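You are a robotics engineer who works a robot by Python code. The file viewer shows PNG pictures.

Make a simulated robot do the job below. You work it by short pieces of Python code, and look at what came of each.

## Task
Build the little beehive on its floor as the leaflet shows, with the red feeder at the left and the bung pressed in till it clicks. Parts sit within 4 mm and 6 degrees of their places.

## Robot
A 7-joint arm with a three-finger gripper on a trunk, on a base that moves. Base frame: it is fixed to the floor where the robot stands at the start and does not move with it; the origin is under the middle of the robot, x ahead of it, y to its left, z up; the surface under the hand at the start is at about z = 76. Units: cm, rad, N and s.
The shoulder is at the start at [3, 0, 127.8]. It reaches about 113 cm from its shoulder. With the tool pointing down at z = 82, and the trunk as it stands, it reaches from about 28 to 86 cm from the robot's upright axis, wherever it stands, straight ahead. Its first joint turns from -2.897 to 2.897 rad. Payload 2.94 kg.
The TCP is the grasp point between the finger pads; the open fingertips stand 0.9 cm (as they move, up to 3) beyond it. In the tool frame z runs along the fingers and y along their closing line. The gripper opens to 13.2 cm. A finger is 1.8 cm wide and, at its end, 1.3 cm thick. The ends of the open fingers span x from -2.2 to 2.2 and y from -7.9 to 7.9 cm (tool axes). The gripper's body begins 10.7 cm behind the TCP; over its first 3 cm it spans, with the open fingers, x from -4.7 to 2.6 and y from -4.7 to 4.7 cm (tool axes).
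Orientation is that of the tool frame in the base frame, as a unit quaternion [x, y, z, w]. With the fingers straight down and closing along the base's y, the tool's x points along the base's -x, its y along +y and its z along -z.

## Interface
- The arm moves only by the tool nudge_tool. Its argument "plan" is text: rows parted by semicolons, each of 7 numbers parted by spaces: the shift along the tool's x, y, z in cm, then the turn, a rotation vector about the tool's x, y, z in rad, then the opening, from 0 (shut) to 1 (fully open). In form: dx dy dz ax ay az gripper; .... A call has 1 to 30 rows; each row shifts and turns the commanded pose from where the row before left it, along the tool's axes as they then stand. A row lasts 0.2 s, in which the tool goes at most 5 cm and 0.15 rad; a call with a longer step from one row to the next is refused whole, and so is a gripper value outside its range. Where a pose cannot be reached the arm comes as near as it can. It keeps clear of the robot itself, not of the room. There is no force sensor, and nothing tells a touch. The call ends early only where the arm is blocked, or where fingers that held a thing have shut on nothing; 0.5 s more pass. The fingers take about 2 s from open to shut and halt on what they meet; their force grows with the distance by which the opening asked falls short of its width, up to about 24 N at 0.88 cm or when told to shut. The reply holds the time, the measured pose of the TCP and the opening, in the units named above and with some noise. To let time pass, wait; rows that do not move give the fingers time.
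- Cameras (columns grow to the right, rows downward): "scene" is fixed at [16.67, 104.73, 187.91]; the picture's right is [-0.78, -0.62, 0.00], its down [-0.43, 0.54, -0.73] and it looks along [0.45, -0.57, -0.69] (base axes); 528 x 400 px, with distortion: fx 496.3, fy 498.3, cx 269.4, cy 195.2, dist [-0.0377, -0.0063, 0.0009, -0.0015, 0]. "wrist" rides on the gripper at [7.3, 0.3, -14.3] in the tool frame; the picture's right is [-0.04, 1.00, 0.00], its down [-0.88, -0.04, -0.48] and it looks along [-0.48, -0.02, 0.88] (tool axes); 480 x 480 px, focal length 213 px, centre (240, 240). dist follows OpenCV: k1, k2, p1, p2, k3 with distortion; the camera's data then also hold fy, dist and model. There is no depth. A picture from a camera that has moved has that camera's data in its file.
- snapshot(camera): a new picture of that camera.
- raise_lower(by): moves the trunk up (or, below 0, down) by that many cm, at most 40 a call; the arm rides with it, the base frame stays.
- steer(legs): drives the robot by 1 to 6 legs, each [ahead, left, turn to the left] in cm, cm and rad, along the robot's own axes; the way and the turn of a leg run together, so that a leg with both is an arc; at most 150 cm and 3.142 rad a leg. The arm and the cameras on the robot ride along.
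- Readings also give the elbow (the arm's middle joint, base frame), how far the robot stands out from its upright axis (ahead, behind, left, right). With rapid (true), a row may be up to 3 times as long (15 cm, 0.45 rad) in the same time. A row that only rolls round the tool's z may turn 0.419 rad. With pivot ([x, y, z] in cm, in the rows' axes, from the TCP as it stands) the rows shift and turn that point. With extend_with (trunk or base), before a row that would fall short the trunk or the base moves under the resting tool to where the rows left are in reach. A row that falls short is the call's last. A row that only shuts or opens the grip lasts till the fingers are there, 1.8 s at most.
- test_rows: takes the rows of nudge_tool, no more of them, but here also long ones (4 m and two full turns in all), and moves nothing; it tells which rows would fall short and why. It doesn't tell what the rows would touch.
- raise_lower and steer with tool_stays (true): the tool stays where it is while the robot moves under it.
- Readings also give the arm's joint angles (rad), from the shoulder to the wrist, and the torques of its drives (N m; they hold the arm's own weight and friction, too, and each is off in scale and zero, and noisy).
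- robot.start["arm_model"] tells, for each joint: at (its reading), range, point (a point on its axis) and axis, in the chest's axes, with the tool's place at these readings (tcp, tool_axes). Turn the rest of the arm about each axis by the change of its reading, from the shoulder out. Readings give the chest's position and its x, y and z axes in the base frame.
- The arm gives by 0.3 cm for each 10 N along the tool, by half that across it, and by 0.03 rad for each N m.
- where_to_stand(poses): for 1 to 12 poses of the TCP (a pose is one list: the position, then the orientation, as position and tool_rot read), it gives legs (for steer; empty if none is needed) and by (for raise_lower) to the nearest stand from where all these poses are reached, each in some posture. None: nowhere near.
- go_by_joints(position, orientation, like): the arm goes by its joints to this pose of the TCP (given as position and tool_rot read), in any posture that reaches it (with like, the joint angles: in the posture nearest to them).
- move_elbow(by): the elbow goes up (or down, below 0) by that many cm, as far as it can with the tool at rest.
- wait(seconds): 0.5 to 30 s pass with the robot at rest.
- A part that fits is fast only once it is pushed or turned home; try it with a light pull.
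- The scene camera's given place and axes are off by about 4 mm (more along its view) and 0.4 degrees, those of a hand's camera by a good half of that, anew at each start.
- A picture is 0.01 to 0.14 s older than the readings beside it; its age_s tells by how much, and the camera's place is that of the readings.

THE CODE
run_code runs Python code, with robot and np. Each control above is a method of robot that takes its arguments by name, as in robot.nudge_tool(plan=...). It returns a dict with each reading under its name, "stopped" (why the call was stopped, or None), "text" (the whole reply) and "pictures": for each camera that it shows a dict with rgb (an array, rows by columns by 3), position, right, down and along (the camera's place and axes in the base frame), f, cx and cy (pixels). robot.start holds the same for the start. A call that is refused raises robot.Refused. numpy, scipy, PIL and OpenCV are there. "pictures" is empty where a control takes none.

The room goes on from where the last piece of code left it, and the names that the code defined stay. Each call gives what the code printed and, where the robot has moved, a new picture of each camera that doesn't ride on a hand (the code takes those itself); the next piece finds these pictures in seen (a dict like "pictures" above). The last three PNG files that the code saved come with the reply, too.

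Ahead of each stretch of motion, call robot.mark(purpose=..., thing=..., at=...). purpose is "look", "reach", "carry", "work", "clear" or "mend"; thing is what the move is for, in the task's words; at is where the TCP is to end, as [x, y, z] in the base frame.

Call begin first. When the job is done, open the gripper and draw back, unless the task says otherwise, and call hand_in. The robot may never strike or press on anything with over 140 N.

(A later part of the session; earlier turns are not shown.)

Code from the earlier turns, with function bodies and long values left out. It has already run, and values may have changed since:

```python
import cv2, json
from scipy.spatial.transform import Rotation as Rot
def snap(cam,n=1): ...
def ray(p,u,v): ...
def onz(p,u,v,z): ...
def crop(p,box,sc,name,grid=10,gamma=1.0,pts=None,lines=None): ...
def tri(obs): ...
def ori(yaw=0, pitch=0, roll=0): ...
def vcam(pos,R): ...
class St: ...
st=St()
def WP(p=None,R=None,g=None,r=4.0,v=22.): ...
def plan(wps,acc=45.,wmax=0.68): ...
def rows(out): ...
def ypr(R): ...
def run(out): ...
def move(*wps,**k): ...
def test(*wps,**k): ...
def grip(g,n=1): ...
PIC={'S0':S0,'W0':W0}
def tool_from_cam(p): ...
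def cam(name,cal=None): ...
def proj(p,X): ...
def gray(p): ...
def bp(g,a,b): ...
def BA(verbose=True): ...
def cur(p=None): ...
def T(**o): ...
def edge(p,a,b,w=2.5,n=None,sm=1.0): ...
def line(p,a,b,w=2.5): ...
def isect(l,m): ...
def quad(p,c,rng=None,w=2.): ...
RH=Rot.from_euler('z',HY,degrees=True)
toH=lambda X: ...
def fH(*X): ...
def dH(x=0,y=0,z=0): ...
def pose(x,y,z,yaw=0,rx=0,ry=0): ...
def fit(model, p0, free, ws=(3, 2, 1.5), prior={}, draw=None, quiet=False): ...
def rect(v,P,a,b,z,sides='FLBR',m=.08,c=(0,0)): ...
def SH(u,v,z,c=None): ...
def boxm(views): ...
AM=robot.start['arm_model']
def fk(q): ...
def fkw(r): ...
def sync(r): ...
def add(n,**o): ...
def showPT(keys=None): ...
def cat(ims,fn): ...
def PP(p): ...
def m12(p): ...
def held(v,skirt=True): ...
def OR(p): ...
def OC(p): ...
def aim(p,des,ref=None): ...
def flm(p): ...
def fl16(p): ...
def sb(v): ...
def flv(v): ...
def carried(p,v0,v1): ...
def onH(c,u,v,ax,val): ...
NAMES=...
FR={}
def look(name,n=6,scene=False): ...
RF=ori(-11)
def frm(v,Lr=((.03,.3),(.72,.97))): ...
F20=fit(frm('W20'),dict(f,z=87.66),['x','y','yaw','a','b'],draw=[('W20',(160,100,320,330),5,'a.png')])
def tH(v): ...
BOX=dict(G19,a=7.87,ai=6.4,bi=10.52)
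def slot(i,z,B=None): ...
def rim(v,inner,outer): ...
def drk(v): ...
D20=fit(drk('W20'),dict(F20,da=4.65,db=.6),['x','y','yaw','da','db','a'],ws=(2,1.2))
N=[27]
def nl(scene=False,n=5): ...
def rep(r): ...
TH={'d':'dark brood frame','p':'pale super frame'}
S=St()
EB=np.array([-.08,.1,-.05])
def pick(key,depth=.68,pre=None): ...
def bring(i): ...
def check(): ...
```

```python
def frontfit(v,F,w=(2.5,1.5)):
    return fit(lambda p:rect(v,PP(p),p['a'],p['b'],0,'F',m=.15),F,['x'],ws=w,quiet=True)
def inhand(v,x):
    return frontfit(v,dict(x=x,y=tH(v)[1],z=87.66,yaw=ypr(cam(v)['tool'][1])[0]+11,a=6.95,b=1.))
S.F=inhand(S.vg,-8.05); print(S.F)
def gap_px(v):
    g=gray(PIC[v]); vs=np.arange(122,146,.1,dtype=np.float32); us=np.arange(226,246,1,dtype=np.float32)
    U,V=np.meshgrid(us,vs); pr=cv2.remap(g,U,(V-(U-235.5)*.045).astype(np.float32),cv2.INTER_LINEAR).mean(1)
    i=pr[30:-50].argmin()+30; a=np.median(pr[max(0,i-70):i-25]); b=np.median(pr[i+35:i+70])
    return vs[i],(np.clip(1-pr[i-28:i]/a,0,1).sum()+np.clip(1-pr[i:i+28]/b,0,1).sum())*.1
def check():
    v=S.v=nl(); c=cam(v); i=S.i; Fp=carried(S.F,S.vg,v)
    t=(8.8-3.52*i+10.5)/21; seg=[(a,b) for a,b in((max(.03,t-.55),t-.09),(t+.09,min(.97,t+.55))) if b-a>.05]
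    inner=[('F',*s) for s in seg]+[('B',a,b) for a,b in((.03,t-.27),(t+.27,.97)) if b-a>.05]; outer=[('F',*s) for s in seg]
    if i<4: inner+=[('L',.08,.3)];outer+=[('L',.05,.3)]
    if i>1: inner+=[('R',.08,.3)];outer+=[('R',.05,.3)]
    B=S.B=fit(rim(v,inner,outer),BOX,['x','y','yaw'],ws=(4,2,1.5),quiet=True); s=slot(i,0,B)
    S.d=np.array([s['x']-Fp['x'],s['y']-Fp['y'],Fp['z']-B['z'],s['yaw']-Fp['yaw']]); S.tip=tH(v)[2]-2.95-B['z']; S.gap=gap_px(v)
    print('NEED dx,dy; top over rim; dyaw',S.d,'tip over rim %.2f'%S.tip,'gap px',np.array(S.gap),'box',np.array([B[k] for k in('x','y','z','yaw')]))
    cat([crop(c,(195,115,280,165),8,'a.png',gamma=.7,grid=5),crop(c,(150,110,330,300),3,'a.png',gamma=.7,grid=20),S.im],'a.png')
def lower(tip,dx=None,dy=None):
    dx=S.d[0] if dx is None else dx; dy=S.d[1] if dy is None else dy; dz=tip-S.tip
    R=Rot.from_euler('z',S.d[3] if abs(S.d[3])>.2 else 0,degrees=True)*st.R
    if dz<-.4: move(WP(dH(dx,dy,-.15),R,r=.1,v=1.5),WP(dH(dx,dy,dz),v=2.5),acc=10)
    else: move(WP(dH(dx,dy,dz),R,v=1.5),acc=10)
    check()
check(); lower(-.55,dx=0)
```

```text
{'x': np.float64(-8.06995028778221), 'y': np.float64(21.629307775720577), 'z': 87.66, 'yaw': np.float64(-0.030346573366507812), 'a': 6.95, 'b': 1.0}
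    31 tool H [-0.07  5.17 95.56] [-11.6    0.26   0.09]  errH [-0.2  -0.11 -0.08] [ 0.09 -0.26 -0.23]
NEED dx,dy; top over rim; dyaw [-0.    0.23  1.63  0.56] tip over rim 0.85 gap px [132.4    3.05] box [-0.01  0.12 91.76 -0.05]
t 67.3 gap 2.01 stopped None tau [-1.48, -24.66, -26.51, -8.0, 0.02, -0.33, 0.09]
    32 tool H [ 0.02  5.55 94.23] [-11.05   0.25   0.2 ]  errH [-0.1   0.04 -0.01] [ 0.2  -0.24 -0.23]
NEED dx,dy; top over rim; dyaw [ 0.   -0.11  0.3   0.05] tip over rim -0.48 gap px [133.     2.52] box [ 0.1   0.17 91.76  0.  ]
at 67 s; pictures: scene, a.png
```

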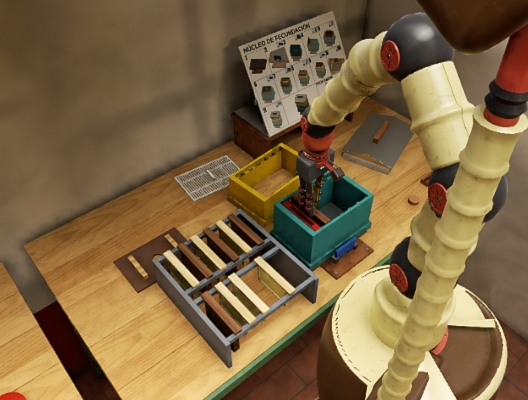

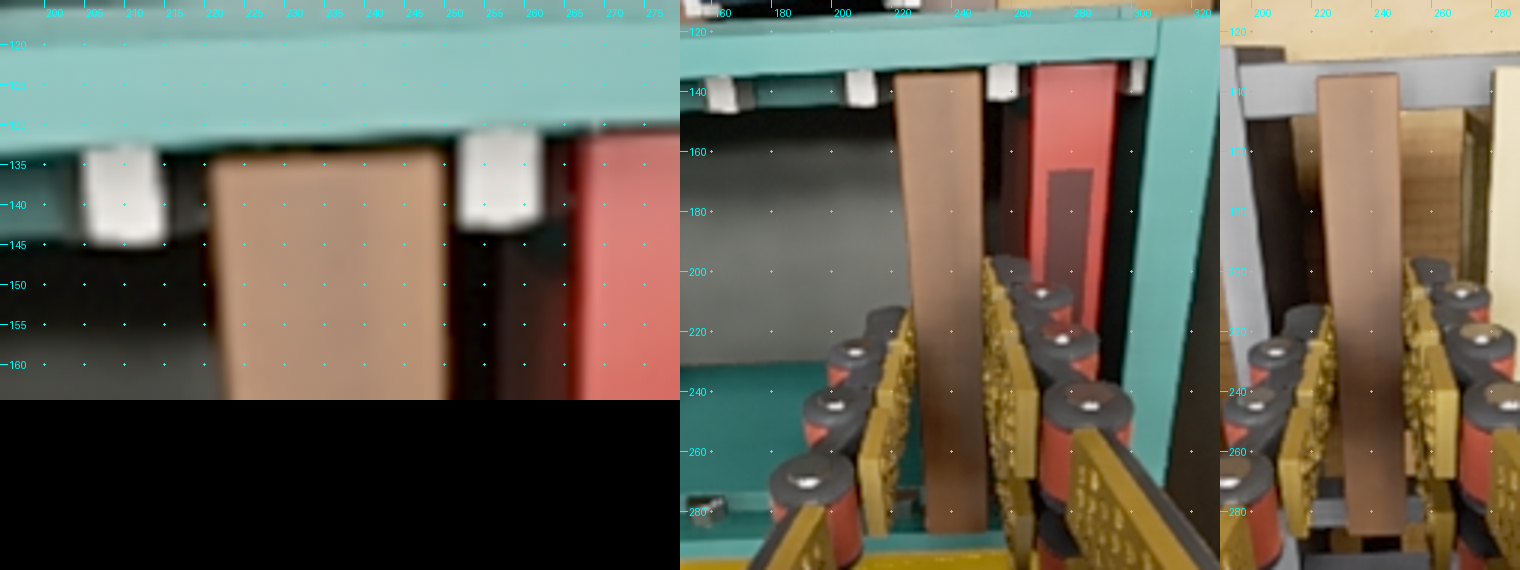

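```python
EB=np.array([-.1,.06,-.04])
def errH(v): return RH.inv().apply(cam(v)['tool'][0]-st.p)
def lower(tip,dx=None,dy=None,k=.6):
    c=S.d[:2]-k*(EB-errH(S.v))[:2]
    dx=c[0] if dx is None else dx; dy=c[1] if dy is None else dy; dz=tip-S.tip
    R=Rot.from_euler('z',S.d[3] if abs(S.d[3])>.25 else 0,degrees=True)*st.R
    if dz<-.4: move(WP(dH(dx,dy,-.15),R,r=.1,v=1.5),WP(dH(dx,dy,dz),v=2.5),acc=10)
    else: move(WP(dH(dx,dy,dz),R,v=1.5),acc=10)
    check()
def release():
    robot.mark(purpose='clear',thing=TH[S.kind],at=list(dH(0,0,3)))
    grip(.215); v=nl(); c=cam(v); s=slot(S.i,BOX['z']-.6,S.B); P=PP(s)
    L=[[P([x,-1,0]),P([x,-1.5,0])] for x in(-6.95,6.95)]+[[P([x,1,0]),P([x,1.5,0])] for x in(-6.95,6.95)]
    cat([crop(c,(200,118,275,163),8,'r.png',gamma=.7,grid=5,lines=L),crop(c,(203,255,278,300),8,'r.png',gamma=.6,grid=5,lines=L)],'r.png')
def pick(key,depth=.68,pre=None):
    f=dict(FR[key],z=87.66,a=6.95,b=1.0); S.key=key; S.kind=NAMES[key]; zg=87.66+2.95-depth
    robot.mark(purpose='reach',thing=TH[S.kind],at=list(fH(f['x'],f['y'],zg)))
    zc=BOX['z']+5.8; xy=np.array([f['x']-.08,f['y']+.05])-EB[:2]
    ws=(pre or [WP(np.r_[st.p[:2],zc],r=2,v=12)])+[WP(fH(*xy,zc),RF,.215,r=4.5),WP(fH(*xy,91.3),v=8)]
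    move(*ws,acc=30); v=nl()
    F=frontfit(v,fit(frm(v),f,['x','y','yaw'],quiet=True)); print('frame',np.array([F[k] for k in('x','y','yaw')]))
    d=np.array([F['x'],F['y'],zg])-tH(v); assert abs(d[:2]).max()<.8
    d=d-.6*(EB-errH(v))
    move(WP(dH(d[0],d[1],-.45),r=.3,v=4),WP(dH(*d),v=4),acc=20)
    grip(0.); S.vg=v=nl(); assert 1.7<st.last['finger_gap']<2.2
    S.F=inhand(v,F['x']); print('in hand',np.array([S.F[k] for k in 'xyz'])-tH(v))
    S.im=crop(cam(v),(190,110,290,300),3,'a.png',gamma=.7,grid=20)
def bring(i):
    S.i=i; h=10.2 if S.kind=='d' else 6.6
    t,R=aim(S.F,slot(i,BOX['z']+1.45),cam(S.vg)['tool']); t=t-RH.apply(EB); R=ori(-11+BOX['yaw'])
    robot.mark(purpose='carry',thing=TH[S.kind],at=[t[0],t[1],t[2]-(.7 if i in(0,5) else 1.3)])
    zc=BOX['z']+h+2.3+4.2
    move(WP(np.r_[st.p[:2],zc],r=5 if S.key[1]<2 else 7,v=18),WP(np.r_[t[:2],zc],R,r=3.2,v=20),WP(t+[0,0,1],v=13,r=0),WP(t,v=3),acc=32)
    check()
release(); pick(('b',0)); bring(2)
```

```text
t 68.1 gap 2.83 stopped None tau [-1.12, -24.29, -25.61, -8.29, 0.05, -0.13, 0.1]
    33 tool H [ 0.01  5.58 94.25] [-11.05   0.17   0.19]  errH [-0.11  0.07  0.01] [ 0.19 -0.17 -0.24]
t 71.6 gap 2.83 stopped None tau [-1.12, -29.89, -28.1, -8.6, 0.07, -0.1, 0.06]
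    34 tool H [ 9.32 21.58 91.16] [-11.07   0.07   0.09]  errH [ 0.21  0.05 -0.14] [ 0.09 -0.07 -0.07]
frame [ 9.   21.54  0.22]
t 72.4 gap 2.83 stopped None tau [-0.8, -31.46, -27.32, -8.0, 0.07, -0.34, 0.09]
t 73.4 gap 2.0 stopped None tau [-1.59, -30.7, -27.67, -8.31, -0.02, -0.23, 0.1]
    35 tool H [ 9.1  21.71 89.77] [-11.04   0.1    0.12]  errH [ 0.12  0.23 -0.24] [ 0.12 -0.1  -0.04]
in hand [-0.18  0.   -2.11]
t 78.2 gap 2.0 stopped None tau [-1.74, -25.42, -26.19, -8.54, -0.06, -0.17, 0.07]
    36 tool H [ 0.35  1.7  95.36] [-11.04   0.1    0.12]  errH [-0.05 -0.08  0.  ] [ 0.12 -0.1   0.01]
NEED dx,dy; top over rim; dyaw [-0.08  0.1   1.49  0.07] tip over rim 0.65 gap px [128.2    3.66] box [ 0.09  0.04 91.76  0.04]
at 78 s; pictures: scene, r.png, a.png
```

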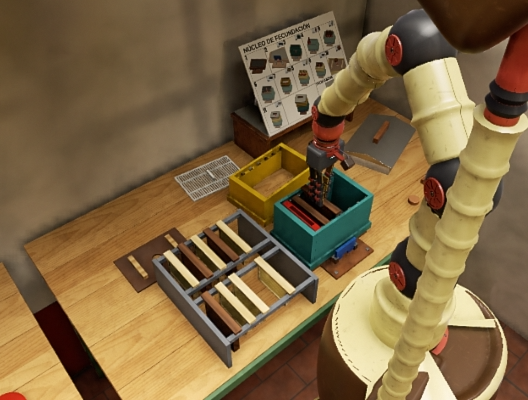

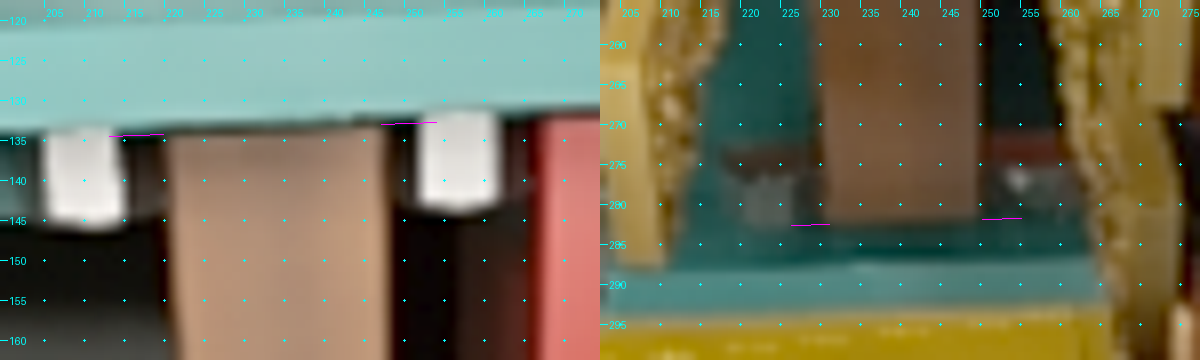

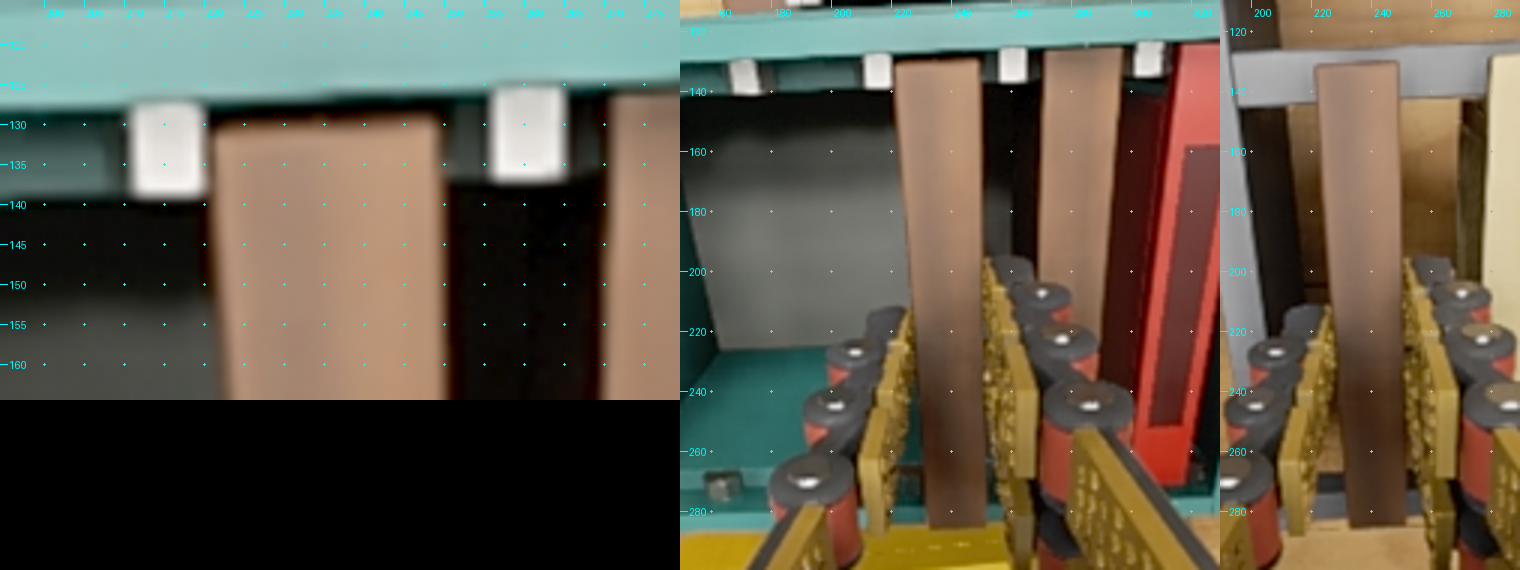

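```python
def backedge(v):
    Fp=carried(S.F,S.vg,v);P=PP(Fp);a,b=proj(cam(v),np.array([P([6.95,-.7,0]),P([6.95,.7,0])]));e=edge(PIC[v],a,b,2.5,5)
    return np.median(e[:,1])-(a[1]+b[1])/2 if len(e) else 9
def seat():
    lower(-.55); be=backedge(S.v); print('back edge px',be)
    assert abs(S.d[0])<.16 and abs(S.d[1])<.25 and abs(be)<1.6 and S.tip<-.35
    release()
seat(); pick(('b',2)); bring(3)
```

```text
t 79.0 gap 2.0 stopped None tau [-1.26, -26.88, -26.66, -8.42, 0.05, -0.49, 0.09]
    37 tool H [ 0.36  1.81 94.06] [-11.01  -0.06   0.09]  errH [ 0.01  0.01 -0.1 ] [0.09 0.06 0.04]
NEED dx,dy; top over rim; dyaw [-0.02  0.12  0.19  0.06] tip over rim -0.65 gap px [129.     2.69] box [ 0.15  0.17 91.76  0.05]
back edge px -0.15980469737183967
t 80.0 gap 2.86 stopped None tau [-1.23, -24.64, -25.88, -8.58, -0.04, -0.23, 0.12]
    38 tool H [ 0.17  1.82 94.08] [-11.04  -0.04   0.12]  errH [-0.17  0.02 -0.08] [0.12 0.04 0.01]
t 83.7 gap 2.86 stopped None tau [-1.5, -30.79, -28.15, -8.45, -0.01, -0.23, 0.0]
    39 tool H [ 8.94 29.95 91.41] [-11.07   0.02   0.09]  errH [-0.13  0.03  0.11] [ 0.09 -0.02 -0.07]
frame [ 8.92 30.03 -0.38]
t 84.6 gap 2.86 stopped None tau [-1.97, -32.92, -27.56, -8.15, -0.07, -0.3, 0.1]
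t 85.6 gap 2.01 stopped None tau [-1.25, -31.49, -27.64, -8.36, -0.07, -0.12, 0.04]
    40 tool H [ 9.04 30.13 89.9 ] [-11.09   0.04  -0.03]  errH [ 0.02  0.14 -0.01] [-0.03 -0.04 -0.09]
in hand [-0.04  0.   -2.24]
t 91.1 gap 2.01 stopped None tau [-1.34, -24.96, -27.53, -8.92, 0.02, -0.15, 0.13]
    41 tool H [ 0.1  -1.51 95.46] [-11.07  -0.04   0.05]  errH [-0.14  0.23 -0.03] [ 0.05  0.04 -0.02]
NEED dx,dy; top over rim; dyaw [-0.02  0.03  1.46  0.11] tip over rim 0.75 gap px [130.9    2.95] box [ 0.04  0.28 91.76  0.05]
at 91 s; pictures: scene, r.png, a.png
```

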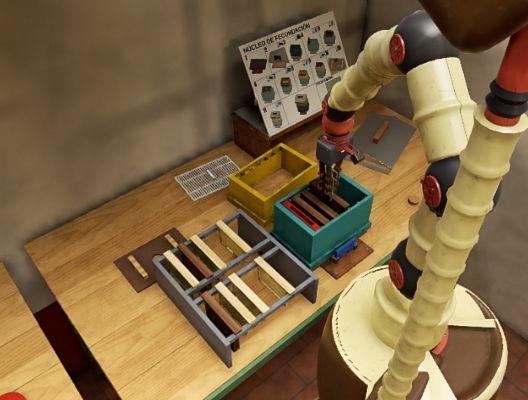

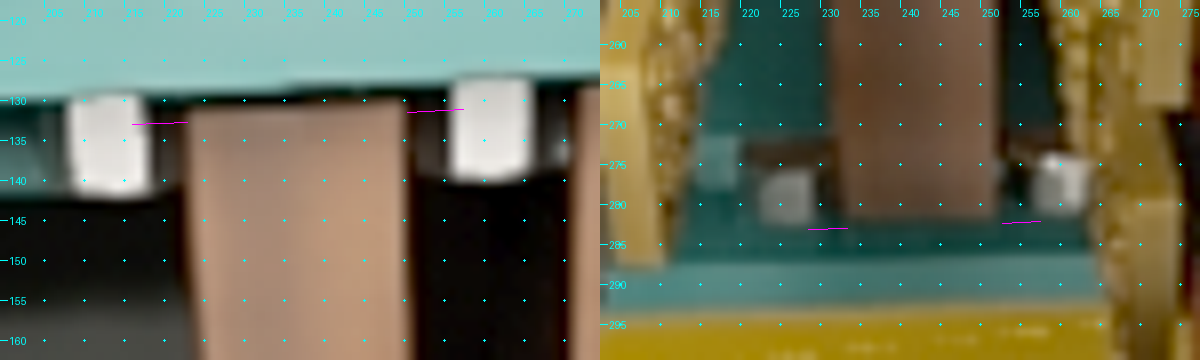

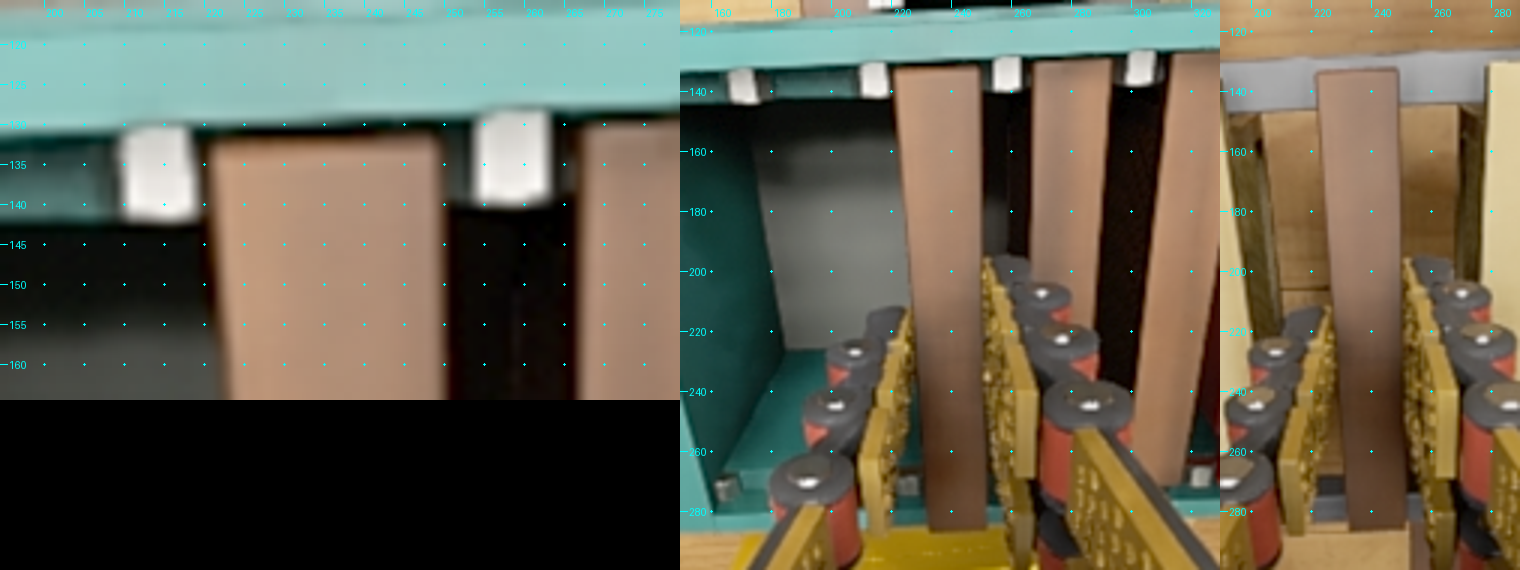

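```python
BOX.update(x=.09,y=.15,yaw=0.)
def lower(tip,dx=None,dy=None,k=.6):
    e=errH(S.v)[:2]-[S.B['x']-BOX['x'],S.B['y']-BOX['y']]; c=S.d[:2]-k*(EB[:2]-e); print('true err',e,'corr',c)
    dx=c[0] if dx is None else dx; dy=c[1] if dy is None else dy; dz=tip-S.tip
    R=Rot.from_euler('z',S.d[3] if abs(S.d[3])>.25 else 0,degrees=True)*st.R
    if dz<-.4: move(WP(dH(dx,dy,-.15),R,r=.1,v=1.5),WP(dH(dx,dy,dz),v=2.5),acc=10)
    else: move(WP(dH(dx,dy,dz),R,v=1.5),acc=10)
    check()
seat(); pick(('b',4)); bring(4)
```

```text
true err [-0.09  0.1 ] corr [-0.02  0.05]
t 92.1 gap 2.01 stopped None tau [-1.24, -24.43, -30.38, -8.64, -0.07, -0.78, 0.13]
    42 tool H [ 0.17 -1.54 94.05] [-11.07  -0.1    0.1 ]  errH [-0.06  0.15 -0.14] [ 0.1   0.1  -0.02]
NEED dx,dy; top over rim; dyaw [-0.04 -0.11  0.05  0.06] tip over rim -0.66 gap px [131.2    2.96] box [ 0.09  0.12 91.76 -0.  ]
back edge px 1.5241858361656568
t 92.8 gap 2.82 stopped None tau [-1.46, -24.65, -26.29, -8.59, -0.04, -0.08, 0.15]
    43 tool H [ 0.1  -1.55 94.05] [-11.09  -0.02   0.08]  errH [-0.13  0.13 -0.14] [ 0.08  0.02 -0.04]
t 96.9 gap 2.82 stopped None tau [-1.68, -33.58, -28.84, -8.81, -0.1, -0.38, 0.03]
    44 tool H [ 9.14 38.33 91.33] [-11.1   -0.06   0.03]  errH [0.06 0.05 0.03] [ 0.03  0.06 -0.1 ]
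frame [ 8.91 38.39  0.3 ]
t 98.0 gap 2.82 stopped None tau [-1.91, -33.68, -28.02, -8.68, 0.03, -0.36, 0.12]
t 98.9 gap 1.99 stopped None tau [-1.29, -32.78, -28.82, -9.26, -0.05, -0.48, 0.16]
    45 tool H [ 8.82 38.36 89.89] [-11.12  -0.1   -0.12]  errH [-0.13  0.03 -0.05] [-0.12  0.1  -0.12]
in hand [ 0.1   0.   -2.23]
t 104.9 gap 1.99 stopped None tau [-0.98, -26.31, -27.79, -9.03, 0.01, -0.15, 0.04]
    46 tool H [-0.08 -4.95 95.4 ] [-11.09   0.06  -0.02]  errH [-0.18  0.24 -0.08] [-0.02 -0.06 -0.09]
NEED dx,dy; top over rim; dyaw [ 0.02 -0.1   1.41  0.11] tip over rim 0.69 gap px [133.3   2.5] box [ 0.04  0.23 91.76  0.02]
at 105 s; pictures: scene, r.png, a.png
```

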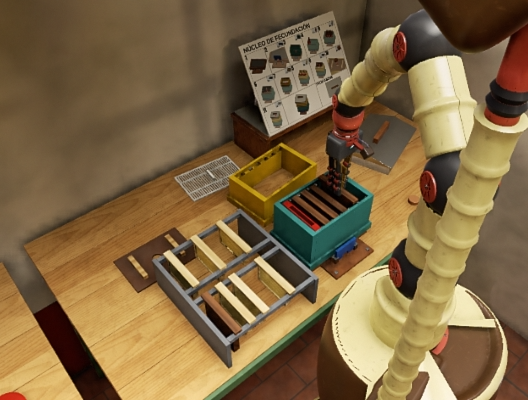

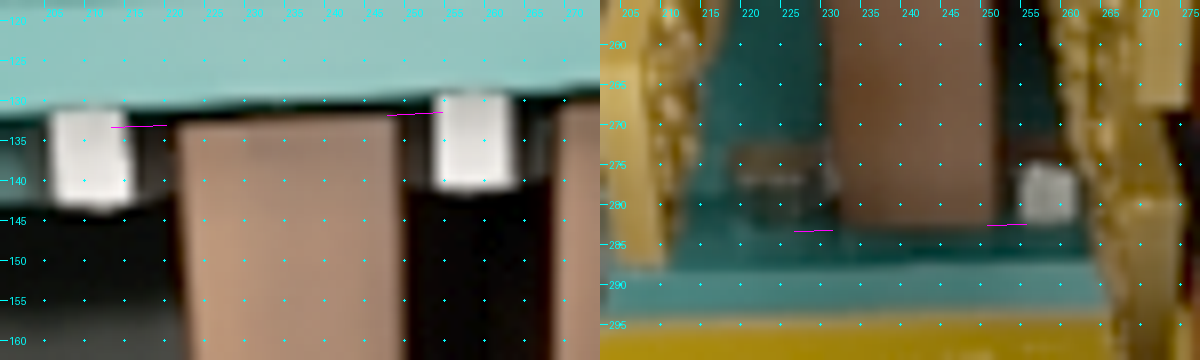

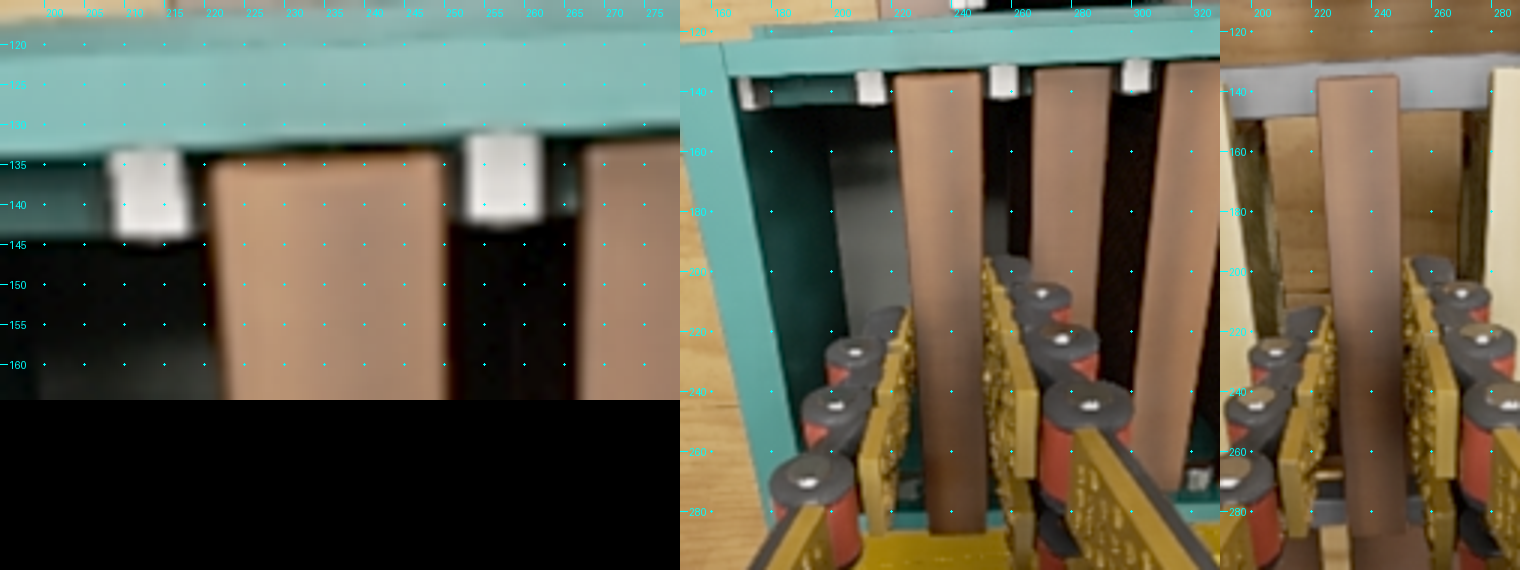

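```python
def seat():
    lower(-.47); be=backedge(S.v); print('back edge px',be)
    assert abs(S.d[0])<.16 and abs(S.d[1])<.25 and abs(be)<1.6 and S.tip<-.3
    release()
seat(); pick(('f',5),depth=.6); bring(5)
```

```text
true err [-0.12  0.16] corr [ 0.01 -0.04]
t 105.9 gap 1.99 stopped None tau [-2.64, -27.43, -28.36, -9.64, 0.07, -0.66, 0.06]
    47 tool H [ 0.06 -4.96 94.2 ] [-11.11  -0.05   0.06]  errH [-0.04  0.28 -0.12] [ 0.06  0.05 -0.11]
NEED dx,dy; top over rim; dyaw [-0.02 -0.12  0.2   0.09] tip over rim -0.51 gap px [133.4    2.83] box [ 0.14  0.21 91.76 -0.02]
back edge px -0.0017964122367288837
t 106.6 gap 2.87 stopped None tau [-1.0, -27.4, -26.47, -8.28, 0.08, -0.35, -0.02]
    48 tool H [ 0.11 -5.03 94.18] [-11.1   -0.12   0.03]  errH [ 0.01  0.2  -0.14] [ 0.03  0.12 -0.1 ]
t 111.1 gap 2.87 stopped None tau [-1.74, -24.14, -25.48, -7.2, 0.03, -0.36, 0.15]
    49 tool H [-7.9  42.66 91.08] [-11.09   0.11  -0.04]  errH [-0.01  0.17 -0.22] [-0.04 -0.11 -0.09]
frame [-8.03 42.51 -0.09]
t 111.9 gap 2.87 stopped None tau [-1.51, -25.21, -25.74, -7.12, -0.04, -0.32, 0.16]
t 112.8 gap 2.01 stopped None tau [-1.27, -24.0, -25.51, -7.25, -0.09, -0.13, 0.13]
    50 tool H [-7.99 42.65 89.98] [-11.07   0.06  -0.07]  errH [-0.03  0.24 -0.14] [-0.07 -0.06 -0.07]
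in hand [ 0.01  0.   -2.32]
t 118.9 gap 2.01 stopped None tau [-1.59, -29.65, -26.78, -9.38, -0.01, -0.36, 0.06]
    51 tool H [ 0.22 -8.68 95.37] [-11.16  -0.02  -0.  ]  errH [ 0.04  0.03 -0.2 ] [-0.    0.02 -0.16]
NEED dx,dy; top over rim; dyaw [-0.16  0.06  1.29  0.4 ] tip over rim 0.66 gap px [130.9    4.78] box [ 0.03  0.18 91.76  0.24]
at 119 s; pictures: scene, r.png, a.png
```

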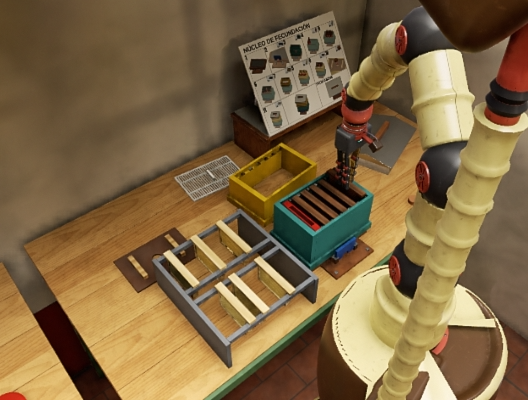

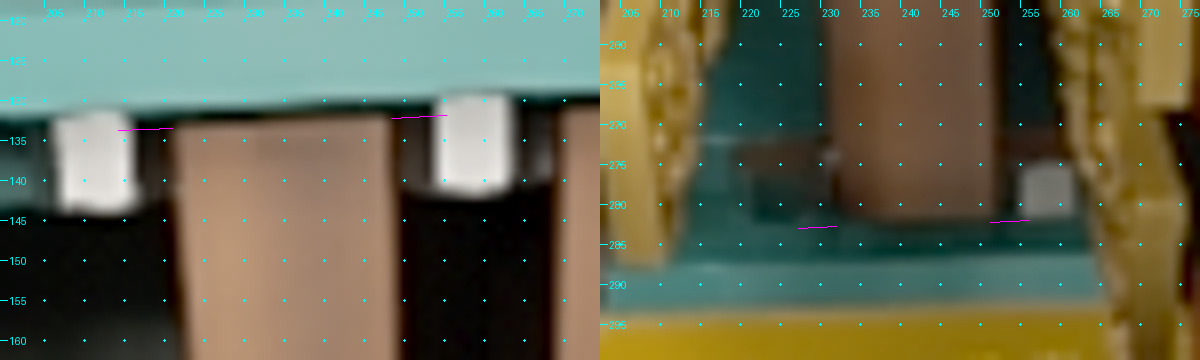

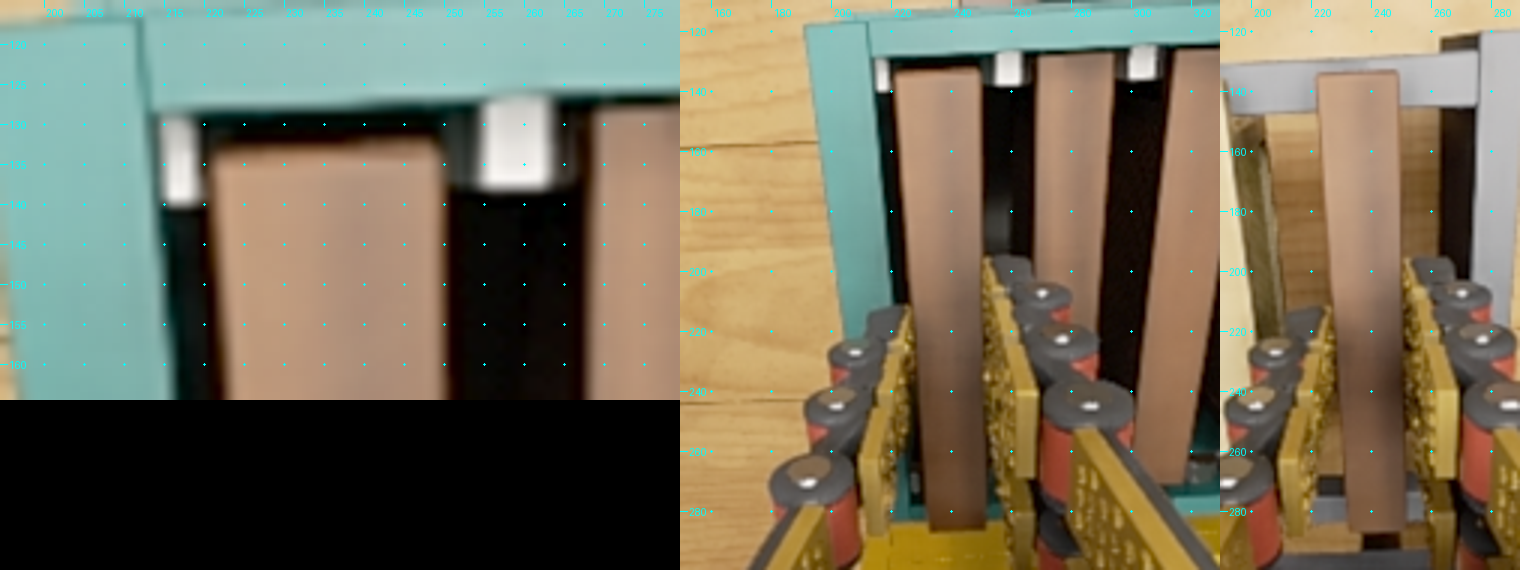

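```python
S.d[3]=0; lower(.1,dx=-.1,dy=.03); print(backedge(S.v))
```

```text
true err [0.1 0. ] corr [-0.04  0.02]
t 119.6 gap 2.01 stopped None tau [-1.38, -28.55, -27.39, -9.18, -0.04, -0.23, -0.01]
    52 tool H [ 0.01 -8.64 95.01] [-11.09  -0.04   0.1 ]  errH [-0.07  0.04 -0.  ] [ 0.1   0.04 -0.09]
NEED dx,dy; top over rim; dyaw [ 0.06 -0.07  0.93  0.15] tip over rim 0.30 gap px [132.4    1.95] box [ 0.07  0.09 91.76  0.06]
1.484170108979356
at 120 s; pictures: scene, a.png
```

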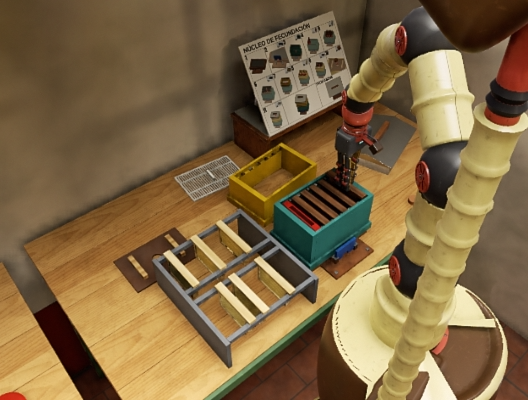

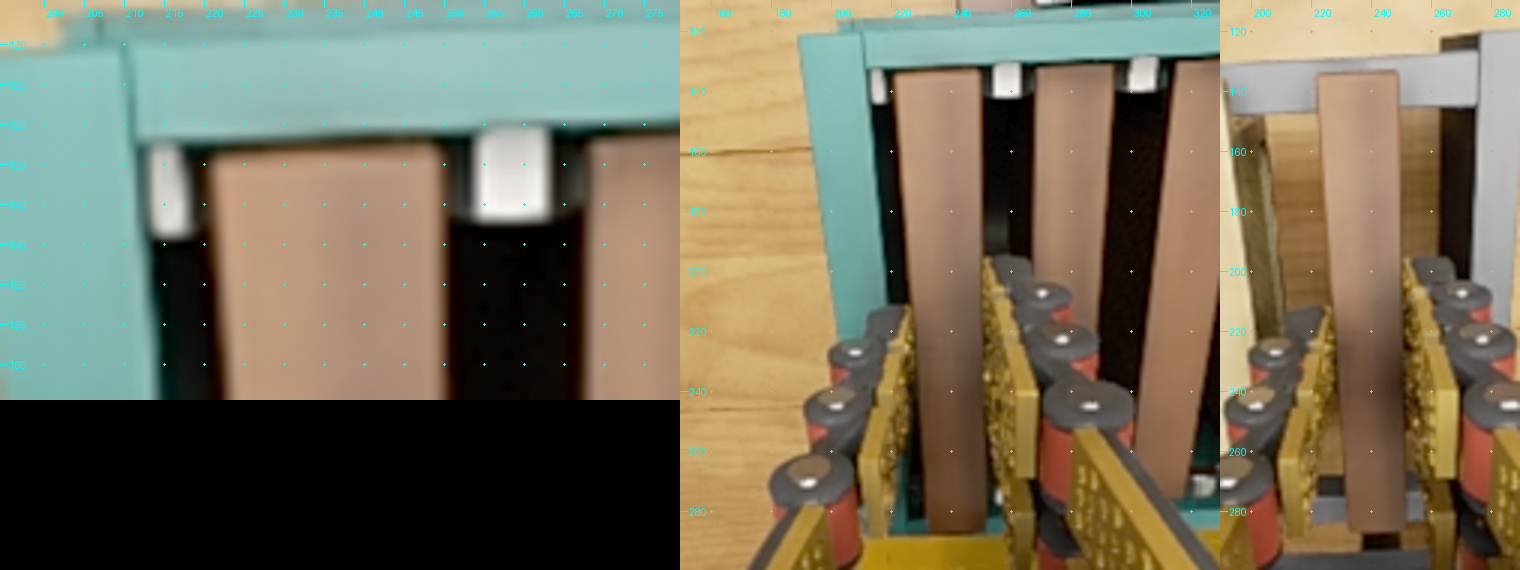

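```python
lower(.06,dx=.05,dy=-.03); be=backedge(S.v); print(be)
if abs(S.d[0])<.1 and abs(S.d[1])<.2: release()
```

```text
true err [-0.05  0.1 ] corr [ 0.09 -0.05]
t 119.9 gap 2.01 stopped None tau [-1.81, -28.06, -26.63, -9.07, -0.17, -0.78, 0.04]
    53 tool H [ 0.14 -8.61 94.78] [-11.12   0.01   0.03]  errH [0.01 0.1  0.  ] [ 0.03 -0.01 -0.12]
NEED dx,dy; top over rim; dyaw [0.05 0.01 0.69 0.4 ] tip over rim 0.07 gap px [132.1    2.42] box [ 0.16  0.2  91.76  0.28]
1.6385005528987335
t 120.7 gap 2.84 stopped None tau [-1.54, -26.98, -26.3, -9.4, -0.02, -0.65, 0.08]
    54 tool H [ 0.17 -8.62 94.79] [-11.14  -0.08  -0.01]  errH [0.04 0.09 0.02] [-0.    0.08 -0.14]
at 121 s; pictures: scene, a.png, r.png
```

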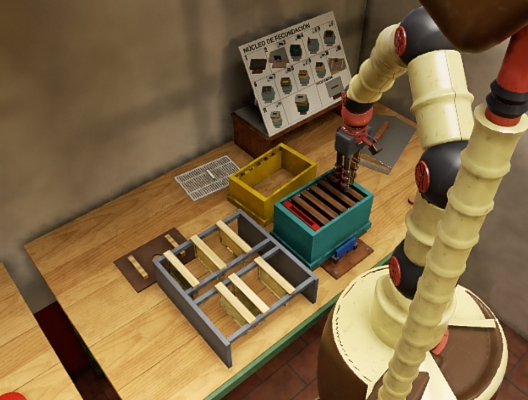

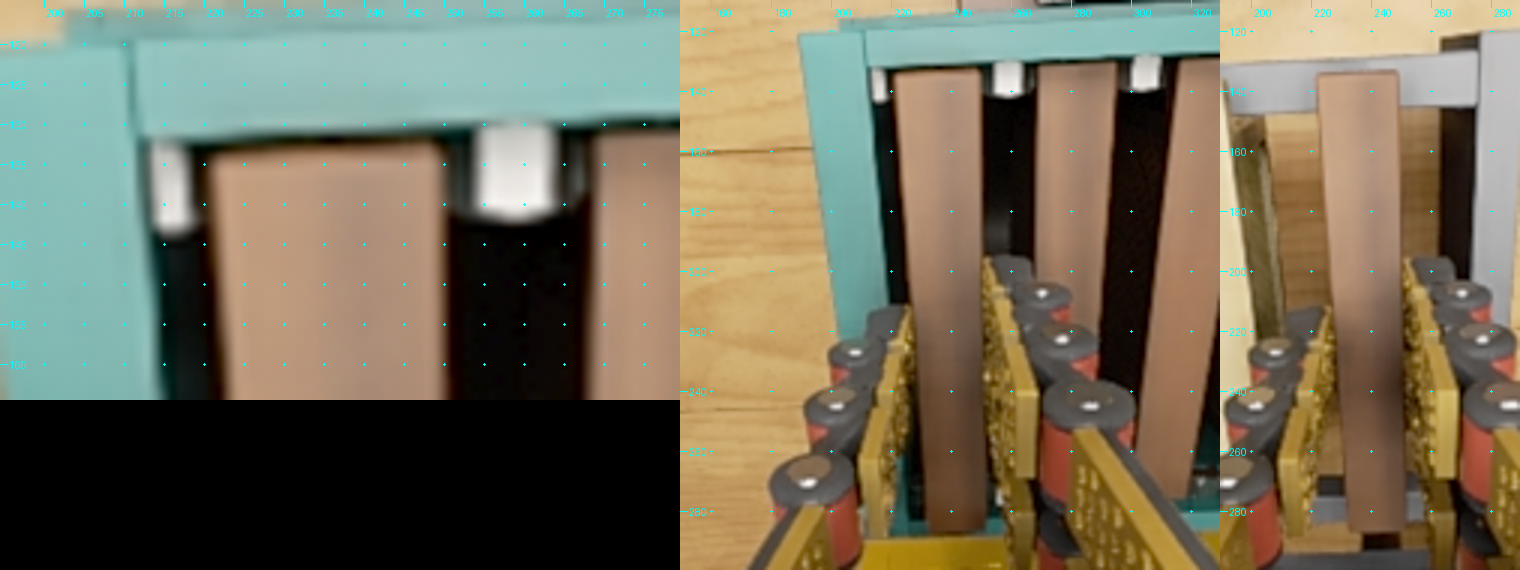

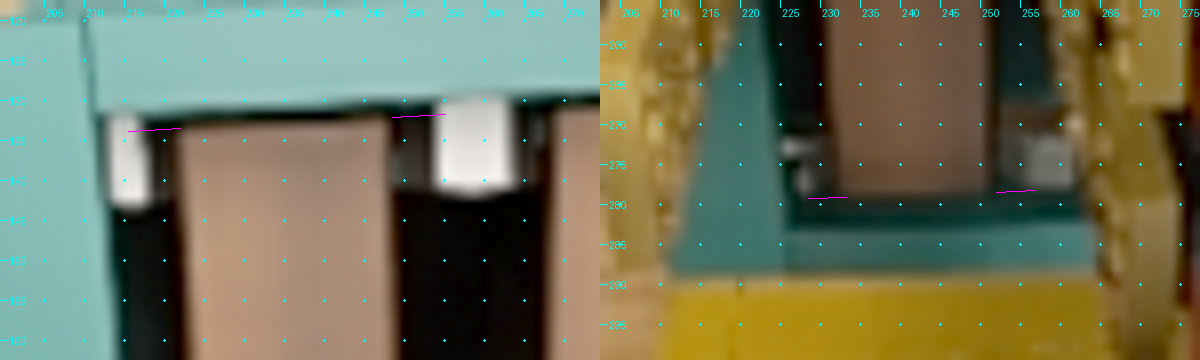

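```python
cat([crop(cam('W9'),(10,200,100,275),8,'a.png',gamma=.8),crop(cam('S0'),(190,158,230,192),16,'a.png',gamma=.8,grid=5)],'a.png')
crop(cam('W1'),(400,0,480,90),9,'b.png',gamma=.7)
print(toH(T(W9=(33,229.5),S0=(206.8,169.3))),toH(T(W9=(56,230),S0=(214,177.5))))
def exm(p):
    P=PP(p);return rect('S0',P,p['a'],p['b'],0,['L','B',('F',.5,.95),('R',.4,.95)])+rect('W11',P,p['a'],p['b'],0,['L',('B',.8,.97),('F',.8,.97)])+rect('W9',P,p['a'],p['b'],0,['L',('B',.2,.95),('R',.3,.9)])+rect('W12',P,p['a'],p['b'],0,[('L',.05,.7)])
EX=fit(exm,dict(x=43.25,y=9.65,z=76.4,yaw=-4.9,a=6.95,b=10.4),['x','y','z','yaw','a','b'],ws=(1.5,1.2))
for pi in (0,4,7):
    test(WP(np.r_[st.p[:2],98]),WP(fH(43.2,9.65,96),ori(-16,pi)),WP(fH(43.2,9.65,79.7)))
    t=np.array(st.last['chest position']);C=Rot.from_matrix(np.array(st.last['chest axes']).T)
    wr=C.inv().apply(fH(43.2,9.65,79.7)-ori(-16,pi).apply([0,0,26.8])-t)-AM['point'][1];print(pi,np.linalg.norm(wr))
```

```text
[112.05  17.48  77.94] [ 0.49 -0.12 -0.08 -0.21]
[107.39  18.88  77.71] [ 0.04 -0.03  0.01 -0.  ]
[45.56  9.31 77.94] [40.71  9.79 77.71]
{'x': 43.14, 'y': 9.69, 'z': 76.61, 'yaw': -5.3, 'a': 6.98, 'b': 10.45}
  res [0.0, -0.2, -0.4, -0.2, -0.1, -0.4, 0.1, 0.2, 0.6, 0.0, 0.0]
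17 rows every row is in reach
0 85.34665077490068
17 rows every row is in reach
4 83.49484594281336
17 rows every row is in reach
7 82.12151719225722
at 121 s; pictures: scene, a.png, b.png
```

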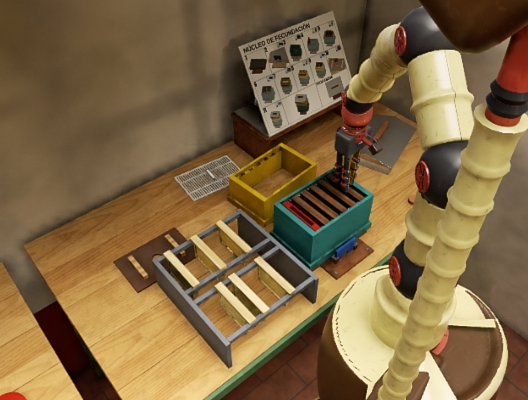

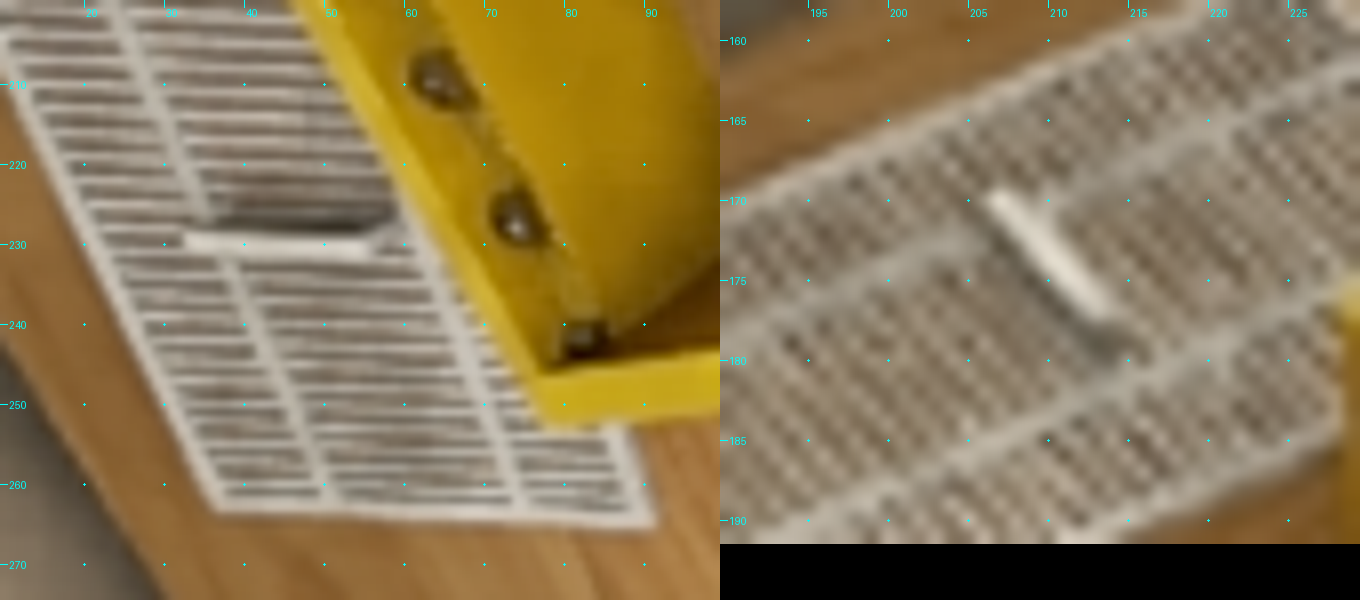

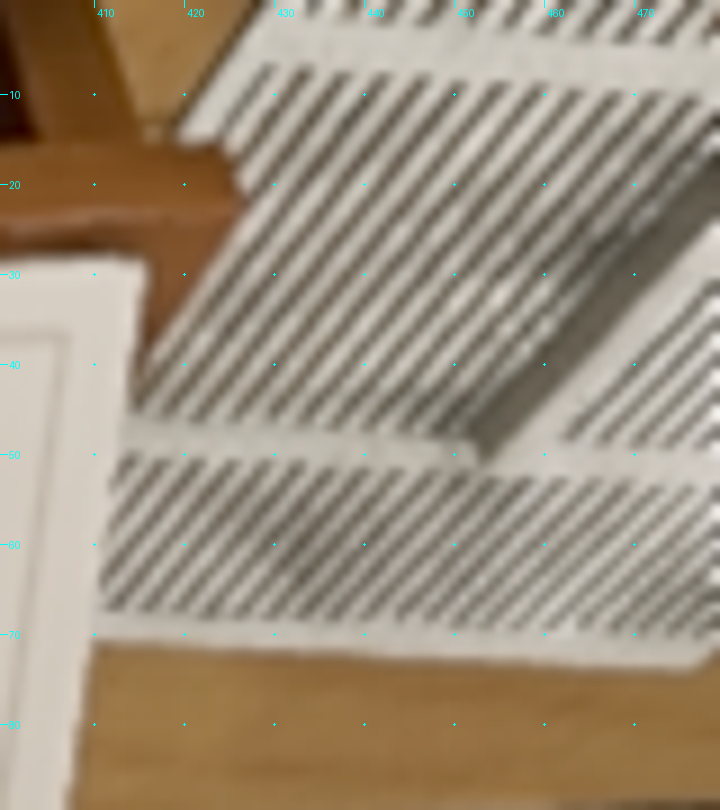

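```python
robot.mark(purpose='reach',thing='queen excluder grid',at=list(fH(43.0,9.65,79.8)))
RE=ori(-16.2,3)
move(WP(np.r_[st.p[:2],99],r=3,v=12),WP(fH(43.0,9.6,93),RE,.19,r=6),WP(fH(43.0,9.6,82),v=10),acc=28)
v=nl(True); w=cam(v); print(st.last['joint angles'],st.last['chest position'])
def exv(v):
    def m(p):
        P=PP(p);return rect(v,P,p['a'],p['b'],0,['F','R',('L',.05,.95),('B',.03,.25),('B',.9,.97)])
    return m
E1=fit(lambda p:exv(v)(p)+exm(p),EX,['x','y','z','yaw','a','b'],ws=(3,1.5))
E1=fit(exv(v),E1,['x','y','yaw','a','b'],ws=(2,1.5),draw=[(v,(60,80,420,320),4,'a.png')])
```

```text
t 125.7 gap 2.52 stopped None tau [-1.83, -56.08, -34.14, -11.51, -0.03, -0.3, 0.13]
    55 tool H [43.08  9.81 82.24] [-16.3    3.13   0.25]  errH [0.08 0.21 0.24] [ 0.24 -0.15 -0.09]
[0.284, 1.159, 0.257, 0.606, 0.007, 1.059, -0.005] [26.44, 41.82, 115.43]
{'x': 43.06, 'y': 9.8, 'z': 76.67, 'yaw': -5.5, 'a': 6.95, 'b': 10.36}
  res [-0.1, -0.0, -0.1, -0.3, -0.3, 0.0, -0.1, -0.4, 0.2, -0.1, 0.0, 0.3, 0.4, 0.8, 0.8, 0.0]
{'x': 43.04, 'y': 9.81, 'yaw': -5.46, 'a': 6.93, 'b': 10.37}
  res [-0.1, 0.0, -0.0, -0.0, -0.0]
at 126 s; pictures: scene, a.png
```

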